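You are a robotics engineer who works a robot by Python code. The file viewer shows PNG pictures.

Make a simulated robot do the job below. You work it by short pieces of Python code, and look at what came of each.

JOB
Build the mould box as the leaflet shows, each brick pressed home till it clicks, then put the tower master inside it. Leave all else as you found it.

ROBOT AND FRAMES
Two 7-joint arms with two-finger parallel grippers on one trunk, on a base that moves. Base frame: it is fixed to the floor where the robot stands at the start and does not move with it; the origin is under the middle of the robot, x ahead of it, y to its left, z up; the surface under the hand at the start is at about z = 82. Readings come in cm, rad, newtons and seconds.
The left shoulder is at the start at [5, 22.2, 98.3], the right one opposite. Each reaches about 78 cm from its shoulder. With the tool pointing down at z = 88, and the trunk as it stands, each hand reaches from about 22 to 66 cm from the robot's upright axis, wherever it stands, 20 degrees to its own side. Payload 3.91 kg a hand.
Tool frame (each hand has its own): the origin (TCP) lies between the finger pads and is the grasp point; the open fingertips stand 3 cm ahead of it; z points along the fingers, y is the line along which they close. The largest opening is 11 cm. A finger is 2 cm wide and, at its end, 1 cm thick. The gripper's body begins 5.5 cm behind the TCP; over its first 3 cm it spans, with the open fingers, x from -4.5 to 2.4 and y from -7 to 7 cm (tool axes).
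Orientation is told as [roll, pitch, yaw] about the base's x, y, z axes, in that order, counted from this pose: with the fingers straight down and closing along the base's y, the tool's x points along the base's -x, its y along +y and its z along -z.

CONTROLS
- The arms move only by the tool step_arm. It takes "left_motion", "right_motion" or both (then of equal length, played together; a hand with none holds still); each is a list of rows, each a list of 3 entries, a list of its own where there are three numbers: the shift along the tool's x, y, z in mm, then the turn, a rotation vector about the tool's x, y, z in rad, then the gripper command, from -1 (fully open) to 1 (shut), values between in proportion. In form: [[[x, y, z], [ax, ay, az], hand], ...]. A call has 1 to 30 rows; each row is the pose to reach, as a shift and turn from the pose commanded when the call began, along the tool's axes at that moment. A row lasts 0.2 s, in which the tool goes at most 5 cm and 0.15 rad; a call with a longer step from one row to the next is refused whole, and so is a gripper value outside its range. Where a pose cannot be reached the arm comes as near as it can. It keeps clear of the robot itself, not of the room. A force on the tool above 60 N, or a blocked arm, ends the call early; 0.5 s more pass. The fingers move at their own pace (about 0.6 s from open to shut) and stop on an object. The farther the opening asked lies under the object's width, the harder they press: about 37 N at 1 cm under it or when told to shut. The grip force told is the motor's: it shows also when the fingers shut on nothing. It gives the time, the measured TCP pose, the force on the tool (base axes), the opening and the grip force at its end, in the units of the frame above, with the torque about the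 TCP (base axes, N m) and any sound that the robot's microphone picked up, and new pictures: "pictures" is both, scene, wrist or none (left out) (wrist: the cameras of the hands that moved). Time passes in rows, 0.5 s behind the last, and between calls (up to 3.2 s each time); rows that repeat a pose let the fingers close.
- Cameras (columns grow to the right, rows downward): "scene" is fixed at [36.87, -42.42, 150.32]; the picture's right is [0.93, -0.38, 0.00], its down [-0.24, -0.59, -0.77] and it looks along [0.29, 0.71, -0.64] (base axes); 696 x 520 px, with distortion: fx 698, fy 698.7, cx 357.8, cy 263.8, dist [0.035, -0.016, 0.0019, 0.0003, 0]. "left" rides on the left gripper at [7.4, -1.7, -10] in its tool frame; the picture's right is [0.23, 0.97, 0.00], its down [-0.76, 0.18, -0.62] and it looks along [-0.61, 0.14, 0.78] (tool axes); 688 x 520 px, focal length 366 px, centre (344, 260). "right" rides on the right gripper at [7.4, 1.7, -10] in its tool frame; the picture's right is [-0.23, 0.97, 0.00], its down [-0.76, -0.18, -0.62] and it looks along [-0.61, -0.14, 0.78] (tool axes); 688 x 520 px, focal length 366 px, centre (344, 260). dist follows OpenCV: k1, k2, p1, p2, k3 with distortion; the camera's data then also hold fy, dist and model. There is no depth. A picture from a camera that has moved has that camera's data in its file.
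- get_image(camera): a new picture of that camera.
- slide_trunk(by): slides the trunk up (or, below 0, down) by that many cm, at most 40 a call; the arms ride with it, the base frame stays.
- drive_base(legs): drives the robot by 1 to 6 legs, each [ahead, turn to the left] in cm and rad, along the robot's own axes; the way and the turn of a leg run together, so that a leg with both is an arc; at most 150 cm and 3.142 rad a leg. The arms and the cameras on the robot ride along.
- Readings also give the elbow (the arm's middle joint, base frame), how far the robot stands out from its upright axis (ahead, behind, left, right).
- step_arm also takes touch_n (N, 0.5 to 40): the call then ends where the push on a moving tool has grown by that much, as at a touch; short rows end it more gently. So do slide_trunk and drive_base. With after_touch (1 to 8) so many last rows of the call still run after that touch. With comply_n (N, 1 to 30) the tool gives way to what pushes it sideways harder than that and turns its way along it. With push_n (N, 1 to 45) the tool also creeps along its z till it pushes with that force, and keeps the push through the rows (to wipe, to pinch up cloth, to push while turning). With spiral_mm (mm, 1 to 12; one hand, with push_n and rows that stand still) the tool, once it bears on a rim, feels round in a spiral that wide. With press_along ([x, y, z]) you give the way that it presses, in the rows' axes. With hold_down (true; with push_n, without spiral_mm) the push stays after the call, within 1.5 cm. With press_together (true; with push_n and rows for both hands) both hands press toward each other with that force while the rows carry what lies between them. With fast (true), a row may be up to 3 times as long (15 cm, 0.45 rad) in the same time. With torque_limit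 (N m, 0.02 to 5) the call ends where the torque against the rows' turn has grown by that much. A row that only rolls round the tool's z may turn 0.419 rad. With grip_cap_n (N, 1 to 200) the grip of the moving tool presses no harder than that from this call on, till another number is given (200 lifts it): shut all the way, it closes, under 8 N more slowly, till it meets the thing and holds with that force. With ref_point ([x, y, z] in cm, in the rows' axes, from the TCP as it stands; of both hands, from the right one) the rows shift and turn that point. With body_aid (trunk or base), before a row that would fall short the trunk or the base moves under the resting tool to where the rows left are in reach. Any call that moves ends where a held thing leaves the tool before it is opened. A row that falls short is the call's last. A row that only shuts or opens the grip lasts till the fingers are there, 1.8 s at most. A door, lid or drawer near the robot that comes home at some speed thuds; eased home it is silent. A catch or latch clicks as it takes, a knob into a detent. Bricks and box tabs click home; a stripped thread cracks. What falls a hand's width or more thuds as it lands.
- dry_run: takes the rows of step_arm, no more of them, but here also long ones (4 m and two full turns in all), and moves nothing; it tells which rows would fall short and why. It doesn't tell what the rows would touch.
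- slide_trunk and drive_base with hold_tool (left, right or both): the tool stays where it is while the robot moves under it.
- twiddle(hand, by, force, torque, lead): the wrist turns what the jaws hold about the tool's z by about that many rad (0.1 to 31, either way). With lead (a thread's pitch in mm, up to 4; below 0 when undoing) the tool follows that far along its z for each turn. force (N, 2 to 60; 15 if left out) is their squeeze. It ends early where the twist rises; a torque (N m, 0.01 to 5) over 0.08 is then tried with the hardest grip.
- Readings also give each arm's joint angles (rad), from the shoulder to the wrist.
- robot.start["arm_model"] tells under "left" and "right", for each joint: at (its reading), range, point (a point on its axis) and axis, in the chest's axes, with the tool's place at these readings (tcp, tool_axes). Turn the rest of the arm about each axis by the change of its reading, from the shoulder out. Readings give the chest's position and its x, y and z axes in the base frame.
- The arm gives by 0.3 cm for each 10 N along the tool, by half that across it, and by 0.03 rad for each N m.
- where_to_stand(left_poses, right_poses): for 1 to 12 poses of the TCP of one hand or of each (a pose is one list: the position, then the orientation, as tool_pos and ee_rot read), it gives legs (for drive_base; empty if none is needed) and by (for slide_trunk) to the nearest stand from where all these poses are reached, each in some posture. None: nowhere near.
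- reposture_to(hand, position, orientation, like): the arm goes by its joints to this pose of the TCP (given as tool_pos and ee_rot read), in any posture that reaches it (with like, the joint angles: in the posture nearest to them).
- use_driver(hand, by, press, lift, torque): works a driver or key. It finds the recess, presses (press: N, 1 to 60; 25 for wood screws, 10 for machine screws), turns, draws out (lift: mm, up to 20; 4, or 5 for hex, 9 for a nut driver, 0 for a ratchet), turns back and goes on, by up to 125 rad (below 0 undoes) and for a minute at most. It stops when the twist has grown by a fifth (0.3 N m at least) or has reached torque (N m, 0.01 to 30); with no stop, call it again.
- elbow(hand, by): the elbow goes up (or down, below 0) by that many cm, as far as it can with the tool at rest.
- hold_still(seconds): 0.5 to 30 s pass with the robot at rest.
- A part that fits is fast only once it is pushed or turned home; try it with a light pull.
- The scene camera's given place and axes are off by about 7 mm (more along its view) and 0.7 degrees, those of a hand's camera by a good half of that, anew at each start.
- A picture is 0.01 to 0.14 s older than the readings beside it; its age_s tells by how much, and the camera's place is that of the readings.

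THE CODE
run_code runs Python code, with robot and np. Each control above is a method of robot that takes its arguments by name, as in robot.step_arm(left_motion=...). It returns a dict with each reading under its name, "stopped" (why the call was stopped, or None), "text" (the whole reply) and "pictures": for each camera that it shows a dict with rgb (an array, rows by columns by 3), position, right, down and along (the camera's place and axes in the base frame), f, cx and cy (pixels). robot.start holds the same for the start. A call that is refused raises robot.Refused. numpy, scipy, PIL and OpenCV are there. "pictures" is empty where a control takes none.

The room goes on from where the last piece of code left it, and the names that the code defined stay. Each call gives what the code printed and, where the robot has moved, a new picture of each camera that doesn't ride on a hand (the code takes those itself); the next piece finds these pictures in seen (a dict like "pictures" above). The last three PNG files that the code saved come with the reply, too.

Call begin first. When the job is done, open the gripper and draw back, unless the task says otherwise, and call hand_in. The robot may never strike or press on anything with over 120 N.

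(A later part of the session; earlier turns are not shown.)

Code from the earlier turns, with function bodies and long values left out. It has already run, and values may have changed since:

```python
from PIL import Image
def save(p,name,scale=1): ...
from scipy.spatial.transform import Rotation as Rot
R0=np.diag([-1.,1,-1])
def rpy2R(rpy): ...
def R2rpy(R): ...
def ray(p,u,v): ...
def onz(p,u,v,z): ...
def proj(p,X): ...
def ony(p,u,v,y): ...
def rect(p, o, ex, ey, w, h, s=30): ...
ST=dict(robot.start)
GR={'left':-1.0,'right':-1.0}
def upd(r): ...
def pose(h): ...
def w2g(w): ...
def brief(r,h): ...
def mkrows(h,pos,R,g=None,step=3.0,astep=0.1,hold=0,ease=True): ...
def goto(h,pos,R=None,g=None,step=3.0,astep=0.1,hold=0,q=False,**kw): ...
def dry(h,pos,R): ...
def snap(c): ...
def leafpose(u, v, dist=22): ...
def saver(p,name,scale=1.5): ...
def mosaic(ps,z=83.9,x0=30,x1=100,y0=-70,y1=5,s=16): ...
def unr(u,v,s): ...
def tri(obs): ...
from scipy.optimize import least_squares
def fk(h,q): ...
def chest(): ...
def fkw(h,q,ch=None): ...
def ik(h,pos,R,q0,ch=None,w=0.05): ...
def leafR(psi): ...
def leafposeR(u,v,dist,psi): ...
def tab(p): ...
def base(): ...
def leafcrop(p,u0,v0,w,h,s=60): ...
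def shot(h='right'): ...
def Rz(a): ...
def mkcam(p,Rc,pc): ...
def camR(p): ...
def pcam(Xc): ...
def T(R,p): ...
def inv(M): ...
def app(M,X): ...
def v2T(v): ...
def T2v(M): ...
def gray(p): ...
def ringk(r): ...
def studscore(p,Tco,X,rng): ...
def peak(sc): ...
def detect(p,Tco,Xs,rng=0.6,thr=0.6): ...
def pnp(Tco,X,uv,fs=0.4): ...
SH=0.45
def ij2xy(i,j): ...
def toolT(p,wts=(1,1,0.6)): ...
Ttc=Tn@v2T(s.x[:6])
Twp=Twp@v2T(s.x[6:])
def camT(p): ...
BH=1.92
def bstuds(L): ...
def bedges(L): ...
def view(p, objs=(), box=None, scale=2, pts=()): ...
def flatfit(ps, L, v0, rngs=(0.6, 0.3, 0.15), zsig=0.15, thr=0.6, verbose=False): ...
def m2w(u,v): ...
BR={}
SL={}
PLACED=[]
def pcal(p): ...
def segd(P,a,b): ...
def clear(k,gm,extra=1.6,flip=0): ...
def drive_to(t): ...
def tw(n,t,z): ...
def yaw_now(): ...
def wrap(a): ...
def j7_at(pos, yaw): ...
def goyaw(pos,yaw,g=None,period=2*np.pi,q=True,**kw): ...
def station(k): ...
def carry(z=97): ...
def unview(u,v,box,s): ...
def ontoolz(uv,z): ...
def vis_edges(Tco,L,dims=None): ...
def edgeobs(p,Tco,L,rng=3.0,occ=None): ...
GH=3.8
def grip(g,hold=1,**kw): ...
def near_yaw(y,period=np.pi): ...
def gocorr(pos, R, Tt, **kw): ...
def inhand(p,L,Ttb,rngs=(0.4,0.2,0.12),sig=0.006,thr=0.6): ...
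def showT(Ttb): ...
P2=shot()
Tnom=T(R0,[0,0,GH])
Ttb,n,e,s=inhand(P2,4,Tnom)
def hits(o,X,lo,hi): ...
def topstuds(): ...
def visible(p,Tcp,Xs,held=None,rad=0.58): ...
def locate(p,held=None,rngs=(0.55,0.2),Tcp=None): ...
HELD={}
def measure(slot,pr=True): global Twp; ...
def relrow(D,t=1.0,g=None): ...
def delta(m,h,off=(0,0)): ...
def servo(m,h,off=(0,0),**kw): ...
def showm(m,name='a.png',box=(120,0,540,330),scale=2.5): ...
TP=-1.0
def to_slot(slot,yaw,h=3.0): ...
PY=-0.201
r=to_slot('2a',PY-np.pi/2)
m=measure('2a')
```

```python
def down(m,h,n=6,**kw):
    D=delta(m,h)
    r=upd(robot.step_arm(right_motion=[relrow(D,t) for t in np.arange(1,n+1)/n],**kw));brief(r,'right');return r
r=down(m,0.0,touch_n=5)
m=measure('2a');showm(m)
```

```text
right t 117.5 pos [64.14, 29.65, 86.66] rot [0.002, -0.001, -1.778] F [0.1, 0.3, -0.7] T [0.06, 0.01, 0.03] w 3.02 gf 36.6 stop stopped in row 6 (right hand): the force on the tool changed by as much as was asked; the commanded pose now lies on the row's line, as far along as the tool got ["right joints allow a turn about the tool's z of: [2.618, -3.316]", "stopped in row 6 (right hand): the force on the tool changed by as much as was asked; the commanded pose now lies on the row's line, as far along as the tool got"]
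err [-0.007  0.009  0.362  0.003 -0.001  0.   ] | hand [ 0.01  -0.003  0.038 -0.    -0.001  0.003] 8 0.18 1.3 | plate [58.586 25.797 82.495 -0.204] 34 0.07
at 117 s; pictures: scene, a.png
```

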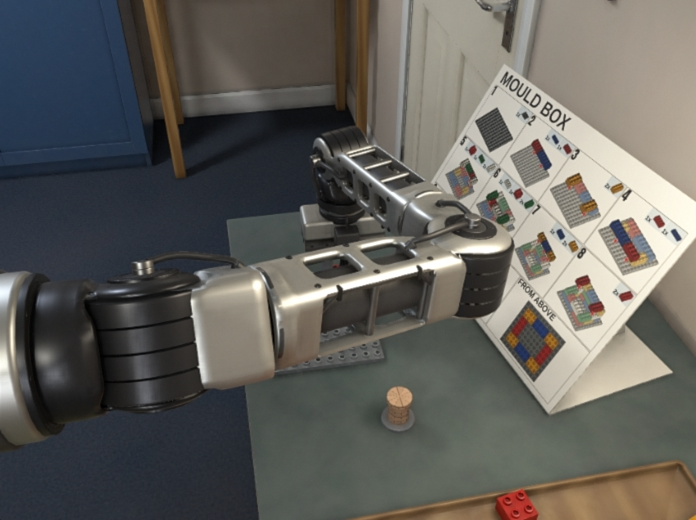

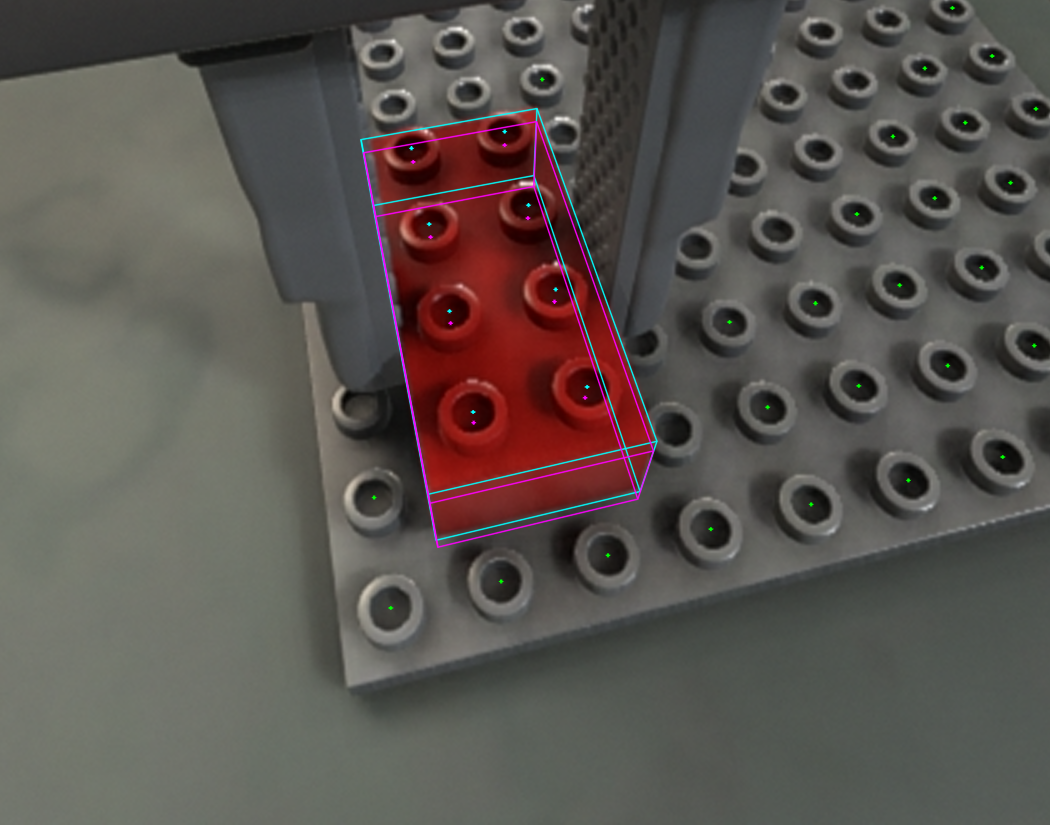

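```python
def push(f,n=4,**kw):
    r=upd(robot.step_arm(right_motion=[[[0,0,0],[0,0,0],GR['right']]]*n,push_n=f,**kw));brief(r,'right');return r
r=push(20,6);print(r['text'])
m=measure('2a')
```

```text
right t 118.8 pos [64.28, 29.52, 86.69] rot [0.004, 0.006, -1.777] F [-1.2, -0.5, 19.1] T [-0.08, 0.01, 0.02] w 3.02 gf 37.3 stop None ["right joints allow a turn about the tool's z of: [2.618, -3.316]"]
time_s: 118.8
left_tool_pos: [-5.41, 32.49, 102.13]
left_ee_rot: [-0.003, 0.005, 2.398]
left_wrist_force: [0.4, -1.3, 0.4]
left_mean force: [0.02, 0.07, -0.14]
left_torque: [0.0, 0.01, 0.0]
left_width: 11.01
left_finger_force: 0.1
left_joint angles: [1.611, 1.182, -1.323, 2.239, -1.375, 1.782, -1.058]
left_elbow: [-31.46, 22.25, 114.35]
right_tool_pos: [64.28, 29.52, 86.69]
right_ee_rot: [0.004, 0.006, -1.777]
right_wrist_force: [-1.2, -0.5, 19.1]
right_mean force: [-0.03, -0.55, 15.69]
right_torque: [-0.08, 0.01, 0.02]
right_width: 3.02
right_finger_force: 37.3
right_joint angles: [1.0, 1.279, -1.126, 1.595, -1.733, 1.464, 0.319]
right_elbow: [65.57, 0.85, 108.62]
right joints allow a turn about the tool's z of: [2.618, -3.316]
trunk travel left (down, up): [-37.8, 10.4]
robot x, y, heading: [13.51, -4.48, 1.39]
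stands out: [52.1, 29.3, 55.5, 56.1]
chest position: [13.43, -4.32, 113.64]
chest axes: [[0.1754, 0.9845, 0.0014], [-0.9845, 0.1754, -0.0014], [-0.0016, -0.0011, 1.0]]
err [-0.01   0.01   0.301  0.004  0.006  0.   ] | hand [ 0.01  -0.002  0.04   0.    -0.001  0.003] 8 0.17 1.3 | plate [58.588 25.773 82.578 -0.204] 34 0.06
at 119 s; pictures: scene
```

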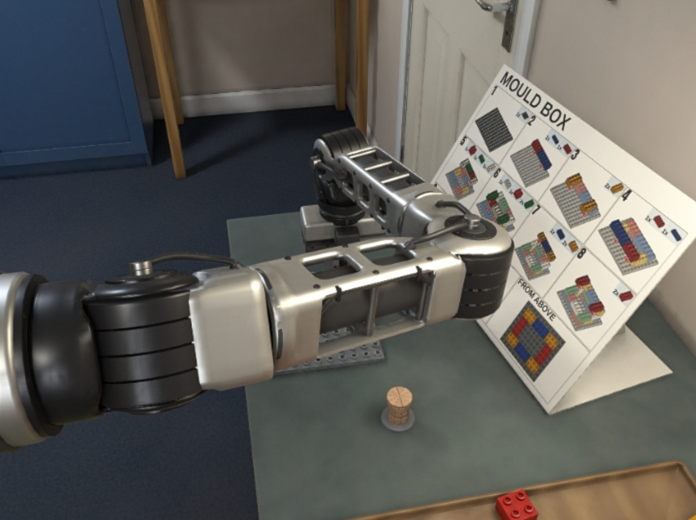

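```python
r=push(32,6)
m=measure('2a')
```

```text
right t 120.2 pos [64.24, 29.56, 86.44] rot [0.001, 0.006, -1.778] F [1.1, -3.6, 32.8] T [-0.19, 0.13, 0.07] w 3.02 gf 37.1 stop None ["right joints allow a turn about the tool's z of: [2.618, -3.316]", 'heard: click']
err [-0.034  0.014  0.049  0.003  0.006 -0.   ] | hand [-0.006  0.002  0.066 -0.    -0.002  0.002] 8 0.21 1.3 | plate [58.582 25.779 82.585 -0.204] 32 0.08
at 120 s; pictures: scene
```

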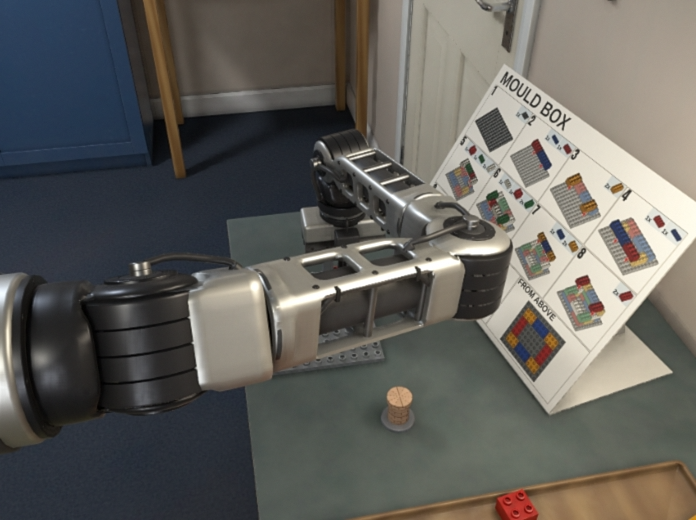

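```python
r=upd(robot.hold_still(seconds=0.5));brief(r,'right')
def seat(slot,p,Tcp):
    # the seated brick's own studs against the rest
    L=SL[slot]['L'];Ts=SL[slot]['T'];Xs=bstuds(L);Xs=Xs[visible(p,Tcp,app(Ts,Xs))]
    D=detect(p,Tcp@Ts,Xs,0.35,0.6);X=Xs[[d[0] for d in D]];uv=np.array([d[1] for d in D])
    f=lambda u:np.r_[(pcam(app(Tcp@Ts,X+u))-uv).ravel(),u[:2]*10]
    s=least_squares(f,np.zeros(3),loss='cauchy',f_scale=0.5);return s.x,len(D)
def release(slot,up=4.0):
    w=3.2 if SL[slot]['gm']=='x' else SL[slot]['L']*1.6
    r=grip(w2g(w+0.8),hold=2)
    rows=[[[0,0,-z*10],[0,0,0],GR['right']] for z in (0.5,1.2,2.0,3.0,up,up)]
    r=upd(robot.step_arm(right_motion=rows));brief(r,'right')
    p=shot();PLACED.append(slot);Tcp,n,e=locate(p);PLACED.pop();print('seat',seat(slot,p,Tcp),'plate',T2v(camT(p)@Tcp)[[0,1,2,5]],n,e);PLACED.append(slot)
    return p,Tcp
p,Tcp=release('2a')
def showp(p,Tcp,slots,name='a.png',box=(120,0,540,330),scale=2.0):
    Image.fromarray(view(p,[(Tcp@SL[s]['T'],SL[s]['L'],(0,255,255)) for s in slots],box=box,scale=scale)).save(name)
showp(p,Tcp,['2a'],scale=2.5)
```

```text
right t 120.7 pos [64.24, 29.56, 86.44] rot [0.001, 0.006, -1.778] F [0.4, -3.8, 31.7] T [-0.2, 0.09, 0.04] w 3.02 gf 36.8 stop None []
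right t 124.5 pos [64.38, 29.56, 88.74] rot [-0.001, -0.006, -1.778] F [0.7, -0.6, 0.0] T [-0.01, -0.01, 0.0] w 4.04 gf 0.1 stop None ["right joints allow a turn about the tool's z of: [2.618, -3.316]"]
seat (array([ 0.005, -0.003,  0.015]), 8) plate [58.622 25.728 82.589 -0.203] 48 0.08
at 125 s; pictures: scene, a.png
```

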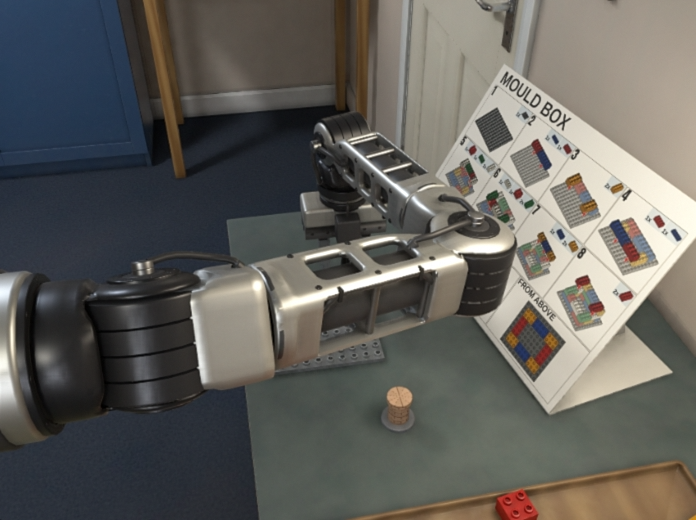

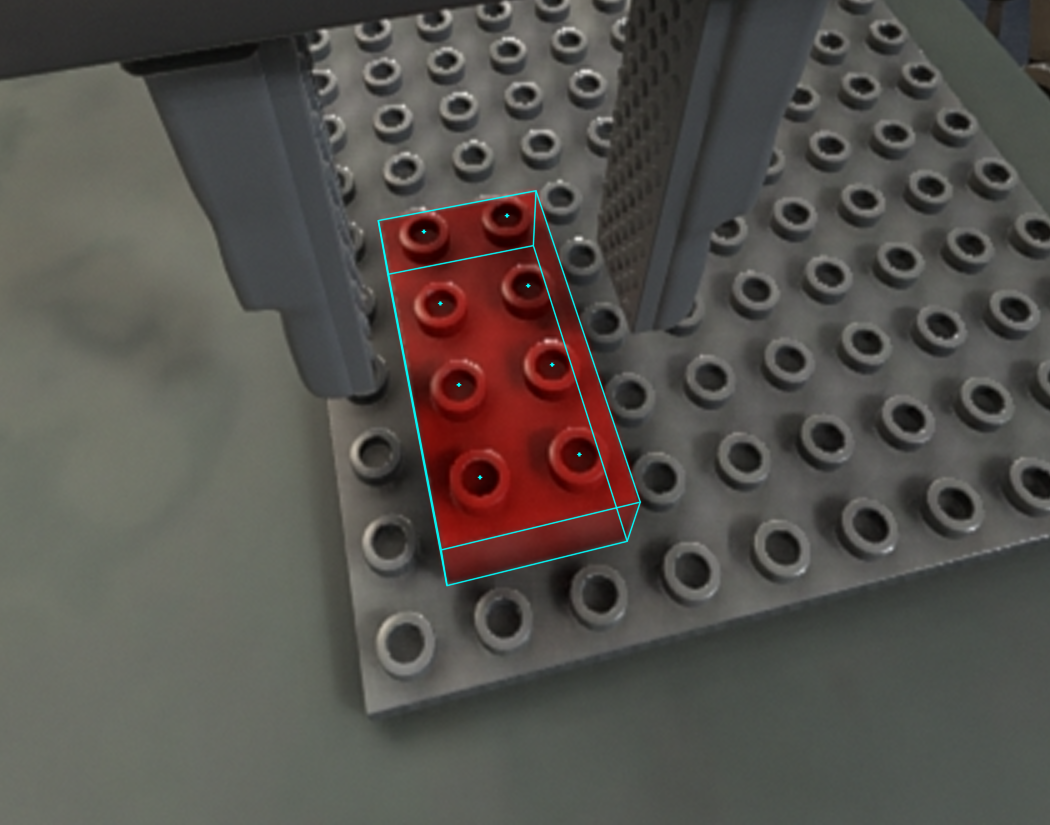

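```python
def lift(z=96):
    p=pose('right')[0];return goto('right',[p[0],p[1],z],[0,0,yaw_now()],q=True)
def pick(k,gm,extra=1.6,gh=GH,yaw=None,st=None,xoff=0.0):
    b=BR[k];L=b['L'];v=b['v'];w=3.2 if gm=='x' else L*1.6;da=0 if gm=='x' else np.pi/2
    print('clear',clear(k,gm,extra))
    if pose('right')[0][2]<95: lift()
    ts=station(k) if st is None else st
    if abs(ts-base()[0][1])>2:
        goyaw(carry(),yaw_now());drive_to(ts)
    goyaw([v[0],v[1],96],v[3]+da if yaw is None else yaw,g=w2g(w+extra),period=np.pi if yaw is None else 2*np.pi)
    r=goto('right',[v[0],v[1],v[2]+gh+3.2],[0,0,yaw_now()],hold=1,q=True);assert not r['stopped']
    P=shot();v2,n,e,s=flatfit([P],L,v);print('seen',v2,n,round(e,2),round(s,2),'q',r['right_joint angles'],'elbow',r['right_elbow'])
    HELD['P']=P;HELD['v']=v2
    assert n>=2*L-2 and e<0.35 and np.linalg.norm(v2[:2]-v[:2])<0.7,'fit'
    y=near_yaw(v2[3]+da);o=Rz(y)@np.array([xoff,0,0])
    r=gocorr(v2[:3]+[0,0,gh]+o,[0,0,y],toolT(P),step=1.0,hold=1,touch_n=6,q=True);assert not r['stopped']
    for it in range(3):
        P=shot();v3,n,e,s=flatfit([P],L,v2,rngs=(0.3,0.15));y=near_yaw(v3[3]+da)
        Ttb=inv(toolT(P))@T(Rz(y-da),v3[:3]);Tnom=T(R0@Rz(-da),[xoff,0,gh]);d=T2v(Ttb@inv(Tnom));d[:3]=Ttb[:3,3]-Tnom[:3,3]
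        if np.abs(d[:3]).max()<0.13 and np.abs(d[3:]).max()<0.009: break
        gocorr(v3[:3]+[0,0,gh]+o,[0,0,y],toolT(P),hold=2,q=True)
    print('before grip',d,n,round(e,2))
    r=grip(1.0,hold=2);assert abs(r['right_width']-w+0.17)<0.2,r['right_width']
    goto('right',pose('right')[0]+[0,0,2.5],step=1.3,q=True);r=lift()
    Tnom=T(Rot.from_rotvec([0,d[4],0]).as_matrix()@Tnom[:3,:3],[Ttb[0,3],0,Ttb[2,3]])
    P=shot();Ttb,n,e,s=inhand(P,L,Tnom);print('in hand',T2v(inv(Tnom)@Ttb),n,e,s,'w',r['right_width'])
    HELD.update(nom=Tnom,k=k,P=P,Ttb=Ttb);b['used']=True
pick('b6a','x')
r=to_slot('2b',PY-np.pi/2,h=3.4)
m=measure('2b');showm(m)
```

```text
clear (2.04, 'y4a')
base (array([ 14.587, -32.117]), 0.0152) None chest z 113.67
seen [ 67.811 -25.94   82.358  -0.31 ] 12 0.09 1.39 q [0.983, 2.08, -1.45, 1.854, -1.408, 1.117, 1.463] elbow [55.52, -48.33, 120.68]
before grip [-0.014 -0.125 -0.024  0.006  0.001 -0.005] 12 0.11
in hand [-0.022 -0.009  0.024 -0.    -0.001  0.004] 12 0.1 [1.3 1.4 1.3 1.4 1.4 1.4 1.3 1.3 1.3 1.4 1.2 1.1] w 3.06
base (array([14.194, -1.224]), 0.0172) None chest z 113.61
err [-0.11  -0.088  3.423  0.002  0.001  0.006] | hand [-0.032 -0.005  0.049  0.001 -0.001  0.005] 12 0.13 1.2 | plate [58.653 25.777 82.575 -0.203] 48 0.1
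at 146 s; pictures: scene, a.png
```

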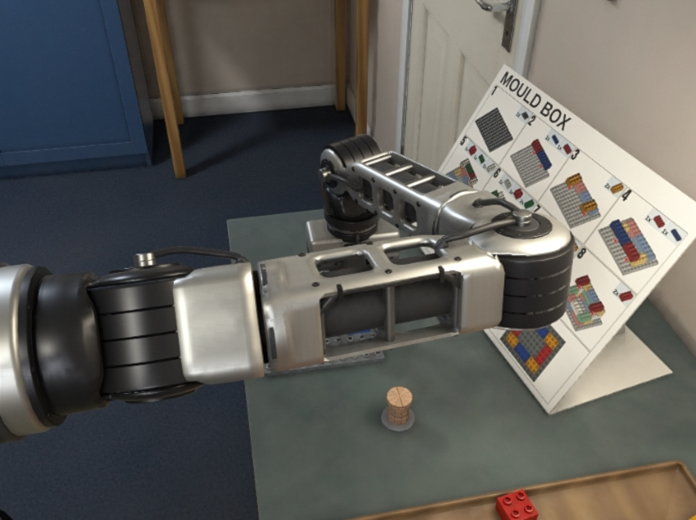

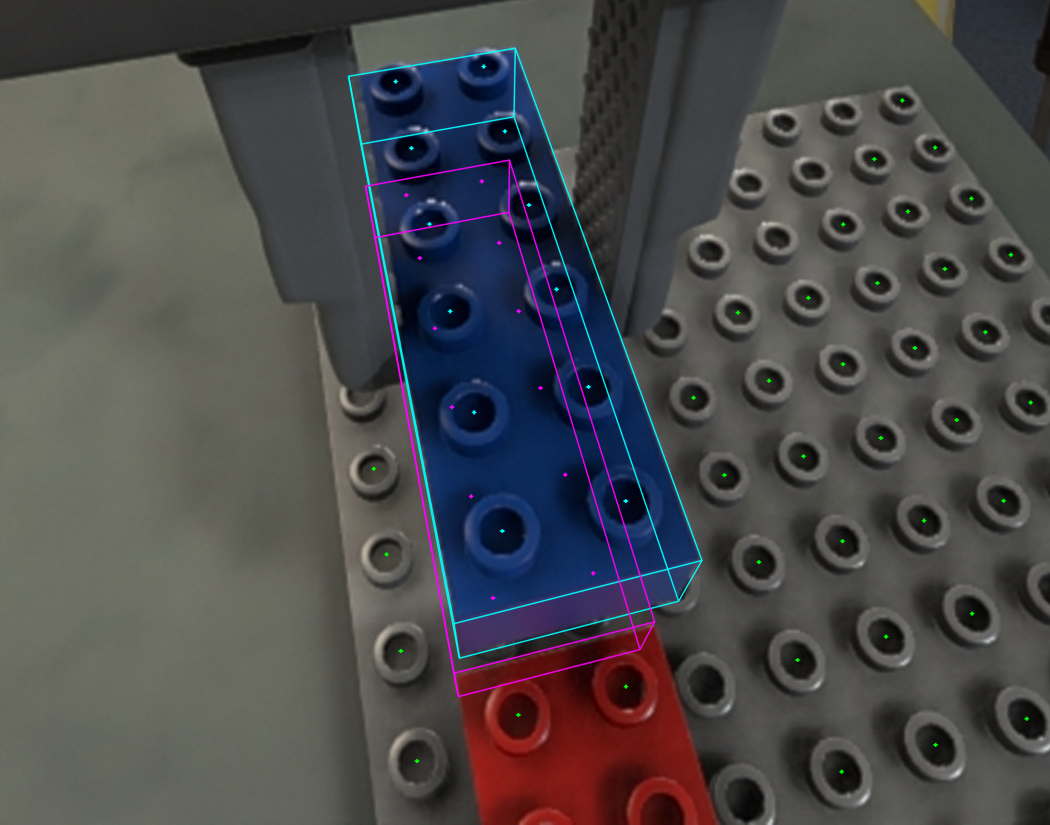

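```python
def away(m,d=0.2):
    s=SL[m['slot']];occ=set().union(*[SL[n]['cells'] for n in PLACED if SL[n]['lay']==s['lay']] or [set()]);o=np.zeros(2);nb=0
    for di,dj in[(1,0),(-1,0),(0,1),(0,-1)]:
        if any((i+di,j+dj) in occ for i,j in s['cells']): o-=np.array([dj,-di])*d;nb+=1
    return m['Ts'][:2,:2].T@o,nb
def tidy(m,h,off=(0,0),tol=0.05,n=4):
    for it in range(n):
        e=m['e']
        if np.abs(e[:2]-off).max()<tol and abs(e[2]-h)<0.15 and np.abs(e[3:]).max()<0.009: break
        servo(m,h,off,touch_n=5);m=measure(m['slot'])
    return m
def lower(m):
    slot=m['slot'];off,nb=away(m);print('offset',off,nb)
    if nb:
        m=tidy(m,2.3,off,tol=0.06)
        r=servo(m,1.0,off,touch_n=4);m=measure(slot)
        assert m['e'][2]<1.3,'stuck on neighbour'
    m=tidy(m,0.7)
    D=delta(m,0.0);r=upd(robot.step_arm(right_motion=[relrow(D,t) for t in np.arange(1,7)/6],touch_n=5));print('touch',r['right_wrist_force'],r['right_torque'],bool(r['stopped']))
    return measure(slot)
m=lower(m)
```

```text
offset [0.2 0. ] 1
err [ 0.234 -0.051  2.342  0.001  0.001  0.006] | hand [-0.031 -0.005  0.048  0.001 -0.001  0.005] 12 0.14 1.2 | plate [58.608 25.723 82.646 -0.204] 46 0.09
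err [ 0.152  0.041  0.966 -0.005 -0.004 -0.001] | hand [-0.033 -0.005  0.05   0.001 -0.001  0.005] 12 0.14 1.2 | plate [58.544 25.757 82.551 -0.203] 43 0.1
err [ 0.095 -0.043  0.673 -0.005 -0.003 -0.001] | hand [-0.033 -0.005  0.051  0.    -0.001  0.005] 12 0.14 1.2 | plate [58.678 25.744 82.641 -0.203] 42 0.08
err [ 0.003  0.086  0.685  0.006  0.004 -0.001] | hand [-0.033 -0.005  0.051  0.    -0.001  0.005] 12 0.13 1.2 | plate [58.618 25.753 82.56  -0.204] 42 0.08
err [-0.005 -0.04   0.781 -0.001 -0.001 -0.   ] | hand [-0.034 -0.005  0.053  0.001 -0.001  0.005] 12 0.13 1.2 | plate [58.608 25.739 82.594 -0.204] 42 0.09
touch [-0.3, -0.2, 0.3] [0.04, -0.02, -0.04] True
err [-0.01   0.001  0.351 -0.     0.    -0.   ] | hand [-0.033 -0.005  0.05   0.001 -0.001  0.005] 12 0.12 1.3 | plate [58.677 25.75  82.577 -0.204] 42 0.08
at 153 s; pictures: scene
```

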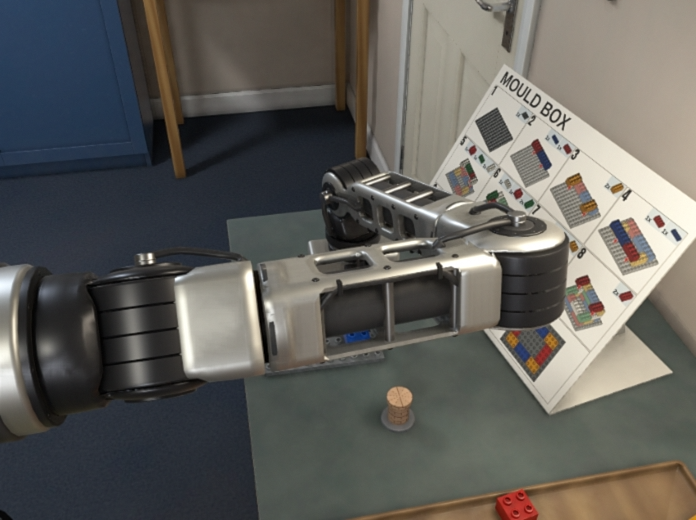

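```python
CLICK={}
def press(slot,forces=(28,36,44)):
    for f in forces:
        r=push(f,6)
        if 'click' in r['text']: CLICK[slot]=f;break
        m=measure(slot)
        if np.abs(m['e'][3:]).max()>0.04 or np.abs(m['e'][:2]).max()>0.12: break
    return slot in CLICK
def unload():
    for it in range(4):
        F=ST['right_wrist_force'][2]
        if F<5: break
        d=0.028*(F-2)*10
        r=upd(robot.step_arm(right_motion=[[[0,0,-d*t],[0,0,0],GR['right']] for t in(0.5,1,1)]))
    print('eased to',ST['right_wrist_force'])
ok=press('2b');unload();m=measure('2b')
if ok:
    p,Tcp=release('2b');showp(p,Tcp,['2a','2b'])
```

```text
right t 154.8 pos [62.5, 21.74, 86.68] rot [0.002, 0.004, -1.779] F [0.9, -3.8, 27.9] T [-0.17, 0.04, 0.06] w 3.06 gf 36.5 stop None ["right joints allow a turn about the tool's z of: [2.443, -3.316]"]
err [-0.012  0.002  0.295  0.004  0.004 -0.   ] | hand [-0.032 -0.005  0.051  0.001 -0.001  0.005] 12 0.14 1.3 | plate [58.514 25.812 82.619 -0.204] 42 0.07
right t 156.2 pos [62.58, 21.74, 86.32] rot [0.004, 0.005, -1.779] F [-0.6, -4.1, 36.1] T [-0.21, 0.07, 0.11] w 3.06 gf 37.1 stop None ["right joints allow a turn about the tool's z of: [2.443, -3.316]", 'heard: click']
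eased to [0.5, 2.5, 3.3]
err [-0.033  0.01   0.034  0.003  0.005 -0.001] | hand [-0.045 -0.     0.087  0.    -0.003  0.004] 12 0.15 1.3 | plate [58.541 25.773 82.602 -0.203] 41 0.08
right t 161.3 pos [62.66, 21.76, 90.13] rot [0.004, -0.002, -1.78] F [0.7, 0.1, 0.0] T [0.03, -0.02, -0.01] w 4.05 gf 0.1 stop None ["right joints allow a turn about the tool's z of: [2.618, -3.316]"]
seat (array([ 0.   ,  0.002, -0.002]), 12) plate [58.586 25.808 82.55  -0.203] 60 0.1
at 161 s; pictures: scene, a.png
```

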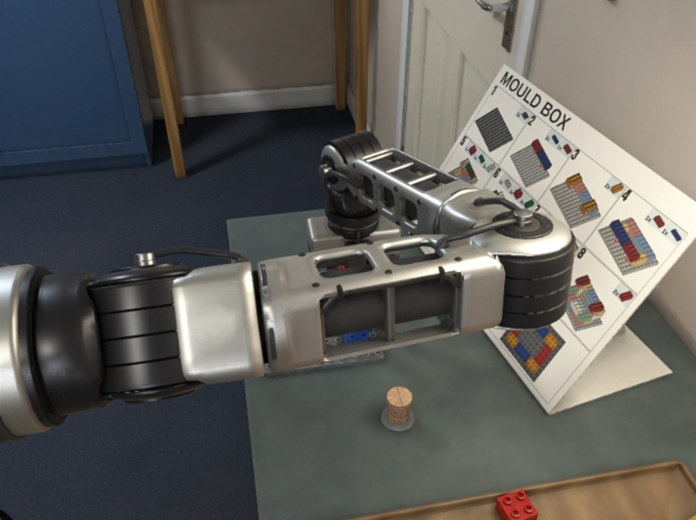

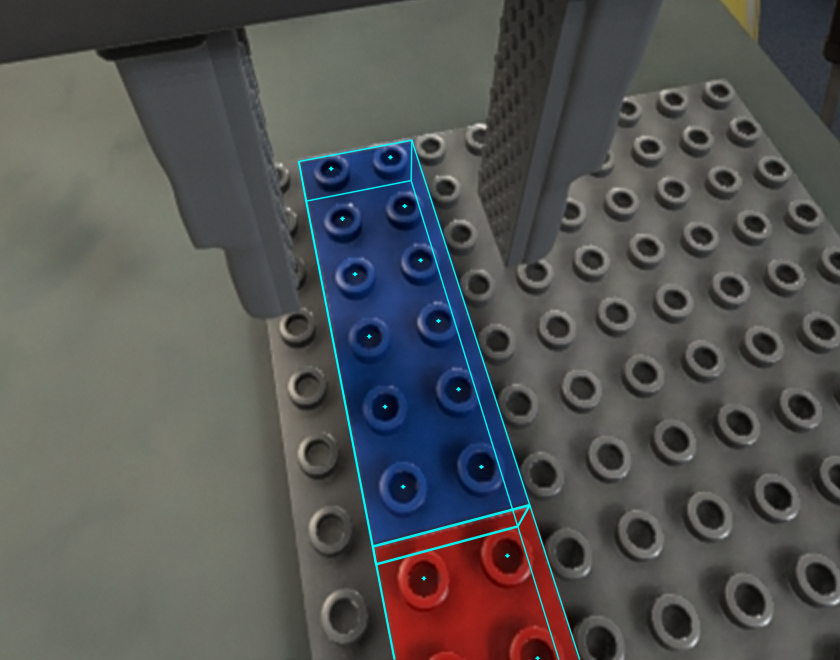

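```python
def finish(m):
    slot=m['slot']
    assert m['e'][2]<0.42 and np.abs(m['e'][:2]).max()<0.09,'not entered'
    ok=press(slot,{2:(18,26,34),3:(24,32,40),4:(29,36,44),6:(36,44)}[SL[slot]['L']]);unload()
    assert ok,'no click'
    p,Tcp=release(slot);showp(p,Tcp,[slot]);return p,Tcp
def place(slot,yaw):
    global m
    assert HELD['k'][:2]==SL[slot]['ty']
    to_slot(slot,yaw,h=3.4);m=measure(slot);showm(m,'b.png',scale=1.8)
    assert m['n']>=15 and np.abs(m['e'][:2]).max()<0.45 and m['nb']>=2*SL[slot]['L']-2
    m=lower(m);return finish(m)
pick('y4a','x');place('3a',PY);
```

```text
clear (3.21, 'g4a')
base (array([ 14.605, -42.117]), 0.0122) None chest z 113.6
seen [ 61.227 -30.74   82.472  -0.44 ] 8 0.05 1.42 q [0.929, 1.986, -1.332, 1.991, -1.48, 1.147, -1.295] elbow [55.26, -56.02, 120.09]
before grip [ 0.051  0.006 -0.004  0.003  0.003 -0.002] 8 0.09
in hand [-0.003  0.001  0.021 -0.    -0.     0.002] 8 0.13 [1.5 1.7 1.5 1.3 1.5 1.1 1.4 1.2] w 3.04
base (array([13.944, -2.138]), 0.0162) None chest z 113.76
err [ 0.07  -0.166  3.44   0.     0.002  0.001] | hand [-0.008 -0.008  0.035 -0.    -0.    -0.001] 8 0.1 1.2 | plate [58.675 25.773 82.588 -0.206] 63 0.11
offset [-0.2  0. ] 1
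err [-0.204 -0.032  2.217  0.     0.002  0.001] | hand [-0.009 -0.008  0.037 -0.    -0.001 -0.001] 8 0.11 1.3 | plate [58.534 25.805 82.565 -0.206] 62 0.11
err [-0.168  0.07   1.008  0.     0.002  0.001] | hand [-0.008 -0.008  0.035 -0.    -0.001 -0.   ] 8 0.12 1.2 | plate [58.576 25.79  82.544 -0.206] 55 0.1
err [-0.097 -0.044  0.666 -0.002 -0.006 -0.008] | hand [-0.012 -0.006  0.044 -0.    -0.001 -0.   ] 8 0.11 1.3 | plate [58.589 25.757 82.553 -0.205] 54 0.1
err [ 0.014  0.03   0.667 -0.     0.002  0.002] | hand [-0.008 -0.008  0.037 -0.    -0.001 -0.001] 8 0.11 1.3 | plate [58.553 25.748 82.591 -0.205] 53 0.11
touch [-0.9, -0.2, 0.3] [0.04, -0.03, -0.01] True
err [-0.02   0.013  0.375  0.     0.002 -0.   ] | hand [-0.012 -0.006  0.044 -0.    -0.001 -0.   ] 8 0.1 1.3 | plate [58.558 25.783 82.559 -0.204] 55 0.11
right t 189.0 pos [59.81, 32.09, 86.34] rot [0.006, -0.005, -0.203] F [-0.3, -7.3, 28.6] T [-0.22, 0.13, 0.08] w 3.04 gf 37.3 stop None ["right joints allow a turn about the tool's z of: [4.189, -1.745]", 'heard: click']
eased to [-0.3, -1.7, 3.1]
right t 194.6 pos [59.76, 31.93, 90.23] rot [-0.004, -0.002, -0.202] F [0.2, -0.1, -0.2] T [0.02, 0.04, 0.02] w 4.05 gf 0.1 stop None ["right joints allow a turn about the tool's z of: [4.189, -1.745]"]
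seat (array([-0.014,  0.003,  0.033]), 8) plate [58.52  25.806 82.557 -0.203] 77 0.11
at 195 s; pictures: scene, b.png, a.png
```

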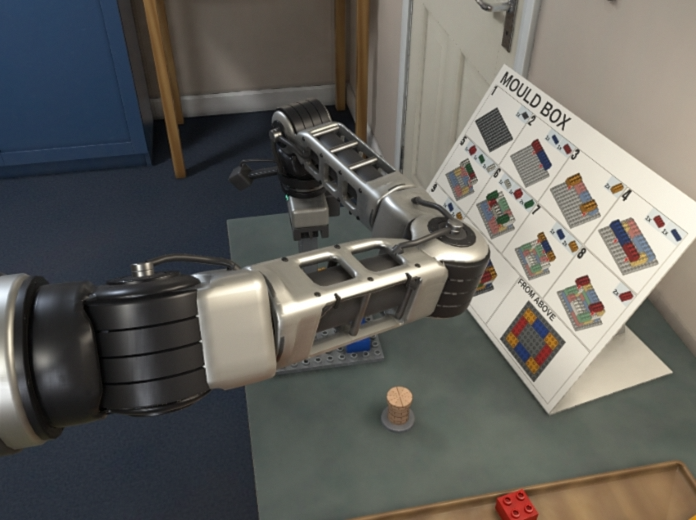

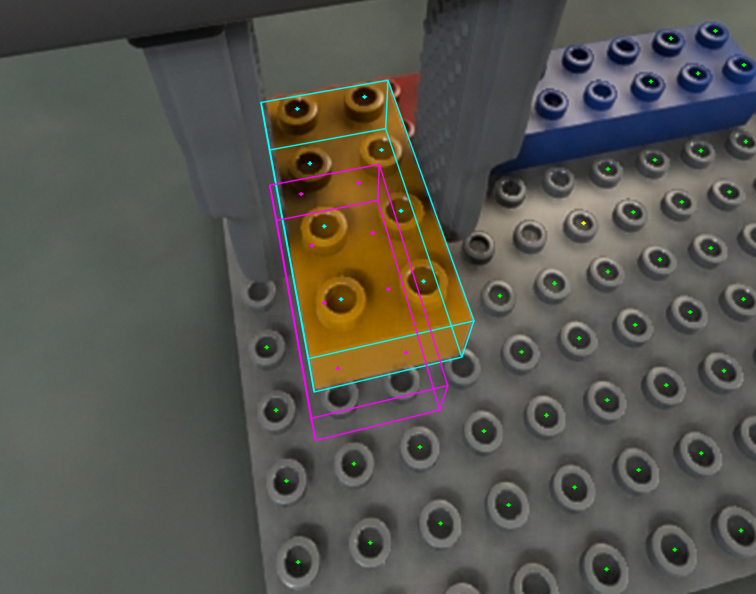

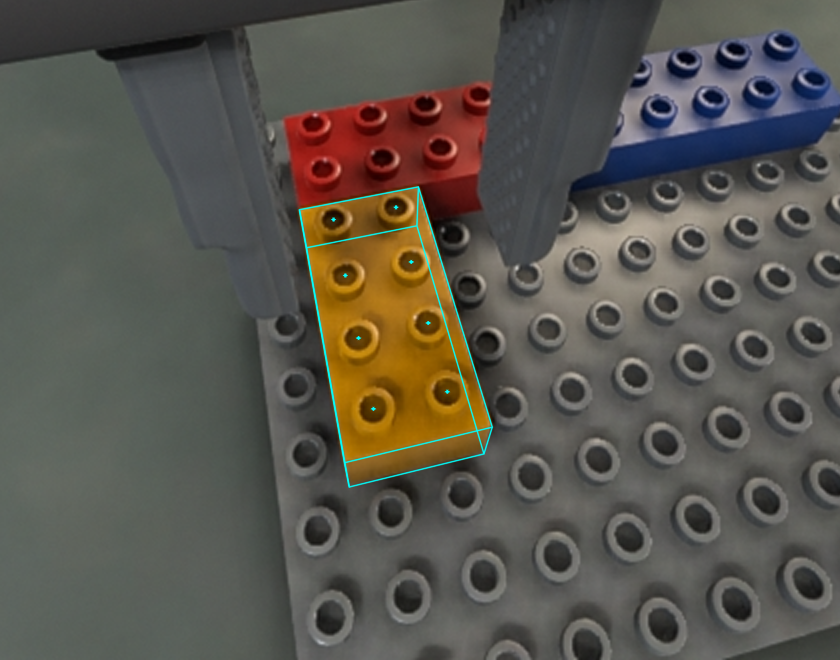

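```python
pick('y4b','x',extra=1.3);place('3b',PY);
```

```text
clear (1.01, 'rim')
base (array([ 14.824, -24.532]), 0.0132) None chest z 113.84
seen [ 82.184 -27.756  82.449   0.375] 8 0.05 1.49 q [0.873, 2.002, -1.559, 1.223, -1.047, 1.107, 0.113] elbow [58.32, -38.35, 120.66]
before grip [-0.039 -0.028 -0.056  0.002  0.001  0.003] 8 0.09
in hand [-0.02  -0.001  0.047  0.001 -0.001 -0.003] 8 0.14 [1.5 1.6 1.5 1.5 1.3 1.4 1.3 1.2] w 3.03
base (array([13.908, -1.269]), 0.0162) None chest z 113.79
err [ 0.243 -0.116  3.511 -0.003 -0.003 -0.002] | hand [-0.047 -0.005  0.084  0.    -0.001 -0.004] 8 0.16 1.0 | plate [58.583 25.866 82.609 -0.203] 49 0.11
offset [-0.2  0. ] 1
err [-0.257 -0.043  2.231 -0.003  0.002  0.003] | hand [-0.055 -0.004  0.095  0.001 -0.001 -0.003] 8 0.14 1.0 | plate [58.539 25.809 82.529 -0.203] 45 0.12
err [-0.259  0.109  1.045 -0.002  0.003  0.004] | hand [-0.054 -0.005  0.09   0.001 -0.001 -0.003] 8 0.17 1.0 | plate [58.595 25.747 82.607 -0.203] 42 0.1
err [-0.019 -0.023  0.692  0.005 -0.007 -0.005] | hand [-0.052 -0.004  0.091  0.001 -0.001 -0.003] 8 0.16 0.9 | plate [58.512 25.844 82.582 -0.204] 39 0.1
touch [1.3, -0.2, 1.1] [0.06, -0.04, 0.01] True
err [-0.056  0.006  0.419  0.001 -0.    -0.001] | hand [-0.054 -0.004  0.095  0.001 -0.001 -0.003] 8 0.16 0.9 | plate [58.562 25.804 82.596 -0.204] 34 0.09
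right t 226.5 pos [57.19, 19.55, 86.33] rot [0.005, 0.0, -0.203] F [1.2, -3.2, 30.8] T [-0.19, 0.19, 0.03] w 3.03 gf 36.9 stop None ["right joints allow a turn about the tool's z of: [3.84, -1.92]", 'heard: click']
eased to [1.5, 0.0, 4.5]
right t 231.1 pos [57.34, 19.51, 90.0] rot [-0.005, 0.0, -0.204] F [1.1, -0.1, 0.7] T [0.02, -0.01, 0.03] w 4.05 gf 0.0 stop None ["right joints allow a turn about the tool's z of: [3.84, -1.92]"]
seat (array([-0.017,  0.001,  0.049]), 8) plate [58.585 25.764 82.559 -0.203] 59 0.13
at 231 s; pictures: scene, b.png, a.png
```

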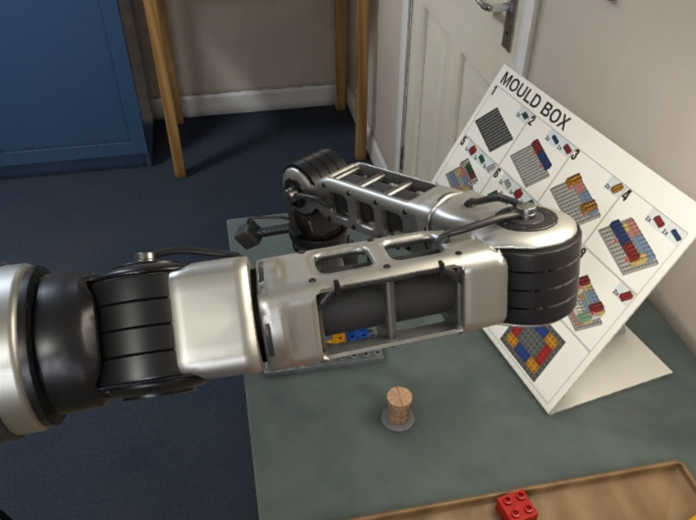

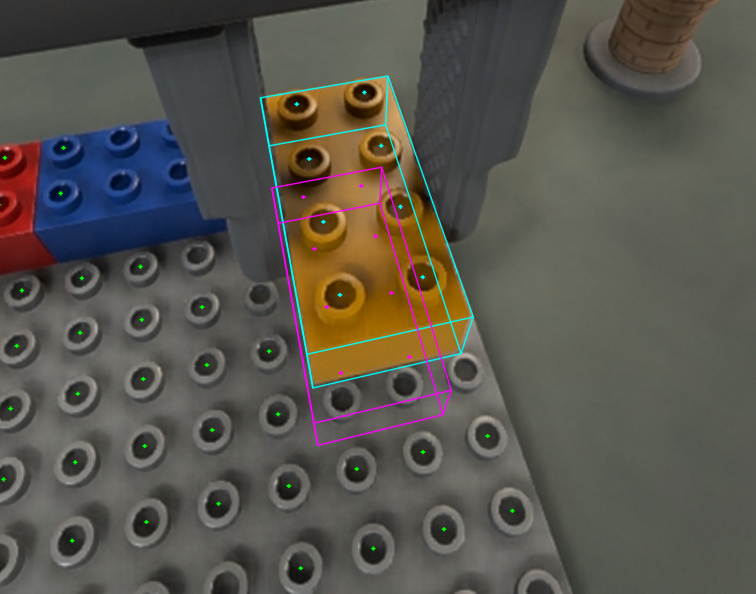

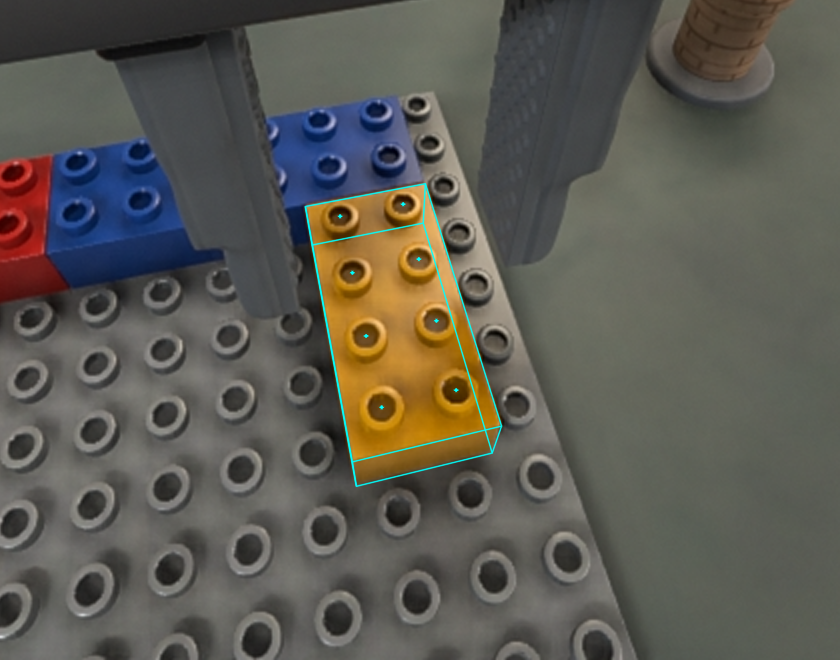

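```python
pick('r4a','l',extra=1.4);place('4a',PY-np.pi);
```

```text
clear (2.62, 'rim')
base (array([ 14.614, -33.568]), 0.0072) None chest z 113.9
seen [ 53.101 -13.977  82.453  -0.137] 8 0.11 1.49 q [0.649, 1.714, -0.925, 2.161, -1.627, 1.286, 0.452] elbow [59.92, -40.75, 116.35]
before grip [-0.108 -0.009  0.066 -0.005 -0.006  0.001] 8 0.1
in hand [ 0.021  0.009 -0.027  0.001  0.001 -0.001] 8 0.14 [1.4 1.  1.5 1.2 1.5 1.3 1.4 1.2] w 6.24
base (array([14.349, -0.868]), 0.0122) None chest z 113.85
err [ 0.067  0.059  3.47   0.006  0.008 -0.005] | hand [ 0.009 -0.003 -0.013  0.001  0.001 -0.002] 8 0.13 1.1 | plate [58.524 25.755 82.565 -0.203] 47 0.18
offset [-0.   0.2] 1
err [-0.093  0.295  2.44   0.005 -0.001 -0.004] | hand [ 0.009 -0.006 -0.01   0.001  0.001 -0.002] 8 0.11 1.2 | plate [58.502 25.852 82.589 -0.203] 46 0.2
err [ 0.034  0.094  2.27  -0.003  0.     0.005] | hand [ 0.009 -0.005 -0.013  0.001  0.001 -0.002] 8 0.1 1.2 | plate [58.539 25.717 82.584 -0.203] 47 0.19
err [-0.038  0.23   2.26   0.002 -0.    -0.   ] | hand [ 0.009 -0.005 -0.013  0.001  0.001 -0.002] 8 0.1 1.2 | plate [58.557 25.79  82.541 -0.203] 47 0.2
err [-0.026  0.218  0.994  0.001 -0.002  0.   ] | hand [ 0.009 -0.005 -0.012  0.001  0.001 -0.002] 8 0.11 1.2 | plate [58.597 25.798 82.572 -0.204] 43 0.19
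err [-0.07   0.017  0.672  0.001 -0.001  0.   ] | hand [ 0.009 -0.005 -0.012  0.001  0.001 -0.002] 8 0.1 1.2 | plate [58.506 25.798 82.591 -0.203] 41 0.22
err [ 0.079 -0.024  0.78   0.002 -0.002  0.   ] | hand [ 0.009 -0.003 -0.014  0.001  0.001 -0.002] 8 0.11 1.2 | plate [58.521 25.795 82.63  -0.204] 44 0.21
err [-0.018 -0.018  0.675 -0.007 -0.    -0.   ] | hand [ 0.01  -0.004 -0.013  0.001  0.001 -0.002] 8 0.11 1.2 | plate [58.559 25.775 82.61  -0.204] 44 0.2
touch [-0.4, 0.3, 0.4] [-0.01, 0.03, 0.01] True
err [0.016 0.013 0.302 0.002 0.003 0.   ] | hand [ 0.009 -0.003 -0.015  0.001  0.001 -0.002] 8 0.11 1.2 | plate [58.559 25.797 82.543 -0.202] 44 0.21
right t 262.1 pos [52.97, 22.0, 86.5] rot [-0.006, 0.006, 2.941] F [2.2, -3.8, 28.5] T [-0.23, 0.04, 0.03] w 6.24 gf 37.1 stop None ["right joints allow a turn about the tool's z of: [0.698, -5.236]", 'heard: click']
eased to [0.5, 0.2, 4.2]
right t 267.6 pos [52.9, 22.08, 90.24] rot [0.001, 0.004, 2.942] F [-1.0, -0.6, 0.2] T [-0.01, -0.01, 0.0] w 7.23 gf 0.1 stop None ["right joints allow a turn about the tool's z of: [0.698, -5.236]"]
seat (array([ 0.007, -0.002,  0.   ]), 8) plate [58.471 25.833 82.584 -0.201] 56 0.15
at 268 s; pictures: scene, b.png, a.png
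```

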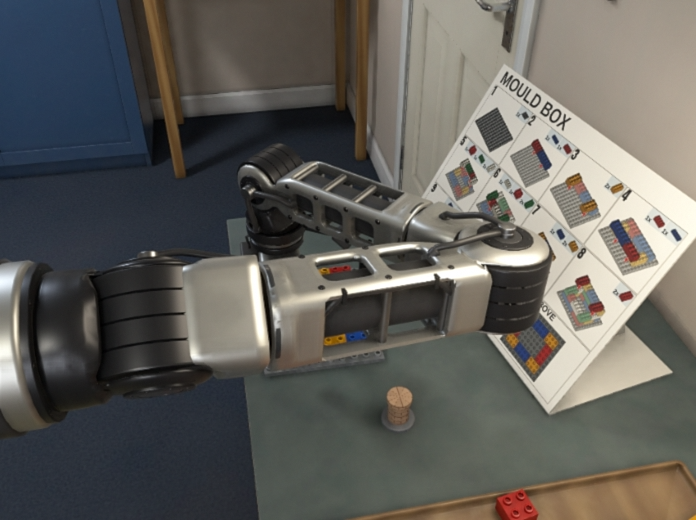

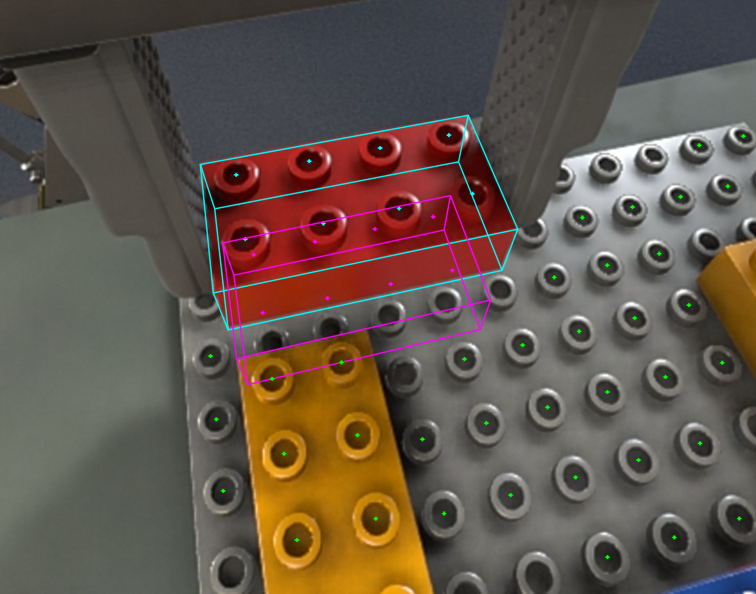

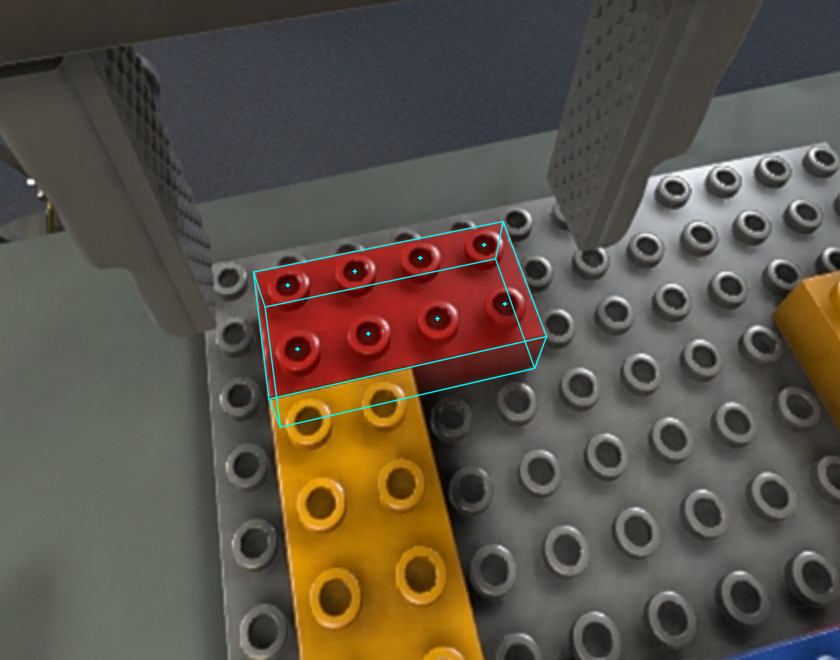

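```python
pick('b6b','x',extra=1.2);place('4b',PY+np.pi/2);
```

```text
clear (0.96, 'y3a')
base (array([ 14.747, -56.525]), 0.0062) None chest z 113.88
seen [ 47.881 -35.16   82.368  -0.285] 12 0.09 1.35 q [0.562, 1.621, -0.785, 2.129, -1.649, 1.365, -0.934] elbow [55.8, -62.18, 114.68]
before grip [ 0.031  0.094 -0.008 -0.005 -0.     0.002] 12 0.13
in hand [ 0.001 -0.003  0.002  0.001 -0.001 -0.   ] 12 0.13 [1.5 1.6 1.4 1.6 1.4 1.4 1.3 1.2 1.3 1.3 1.1 1.2] w 3.04
base (array([14.509, -1.428]), 0.0012) None chest z 113.76
err [-0.13  -0.024  3.34  -0.006  0.002  0.   ] | hand [-0.002  0.002  0.01   0.001  0.    -0.   ] 12 0.17 1.1 | plate [58.548 25.726 82.586 -0.201] 38 0.14
offset [0.2 0.2] 2
err [0.241 0.277 2.332 0.003 0.001 0.   ] | hand [-0.003  0.002  0.01   0.001  0.    -0.   ] 12 0.16 1.1 | plate [58.539 25.732 82.568 -0.201] 36 0.11
err [0.209 0.099 2.344 0.003 0.001 0.   ] | hand [-0.004  0.003  0.012  0.001  0.    -0.   ] 12 0.16 1.1 | plate [58.55  25.71  82.526 -0.201] 38 0.13
err [ 0.241  0.277  2.316 -0.002 -0.002 -0.001] | hand [-0.003  0.003  0.011  0.001  0.    -0.   ] 12 0.16 1.1 | plate [58.551 25.717 82.54  -0.201] 36 0.11
err [ 0.227  0.183  2.317 -0.003 -0.003 -0.001] | hand [-0.004  0.003  0.013  0.001  0.    -0.   ] 12 0.17 1.1 | plate [58.544 25.629 82.528 -0.201] 38 0.12
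err [ 0.157  0.163  0.888 -0.001  0.005  0.   ] | hand [-0.003  0.003  0.01   0.001 -0.     0.   ] 12 0.16 1.2 | plate [58.568 25.777 82.643 -0.201] 34 0.13
err [-0.037 -0.003  0.678  0.006 -0.005  0.   ] | hand [-0.003  0.003  0.011  0.001 -0.     0.   ] 12 0.15 1.2 | plate [58.547 25.744 82.508 -0.201] 33 0.12
touch [0.4, 0.4, 1.7] [0.0, 0.0, 0.03] True
err [-0.008 -0.002  0.352 -0.004 -0.004  0.002] | hand [-0.003  0.003  0.01   0.001 -0.     0.   ] 12 0.16 1.2 | plate [58.528 25.786 82.536 -0.202] 33 0.11
right t 305.6 pos [54.48, 29.89, 86.31] rot [0.001, -0.007, 1.371] F [-0.6, -4.8, 35.3] T [-0.24, 0.04, -0.01] w 3.04 gf 36.6 stop None ["right joints allow a turn about the tool's z of: [5.76, -0.524]", 'heard: click']
eased to [-1.1, 1.2, 4.8]
right t 311.0 pos [54.45, 29.99, 90.15] rot [0.001, 0.003, 1.371] F [0.1, -0.1, 0.1] T [0.01, 0.02, -0.06] w 4.03 gf 0.0 stop None ["right joints allow a turn about the tool's z of: [5.585, -0.524]"]
seat (array([-0.004,  0.001,  0.007]), 12) plate [58.532 25.812 82.585 -0.202] 51 0.12
at 311 s; pictures: scene, b.png, a.png
```

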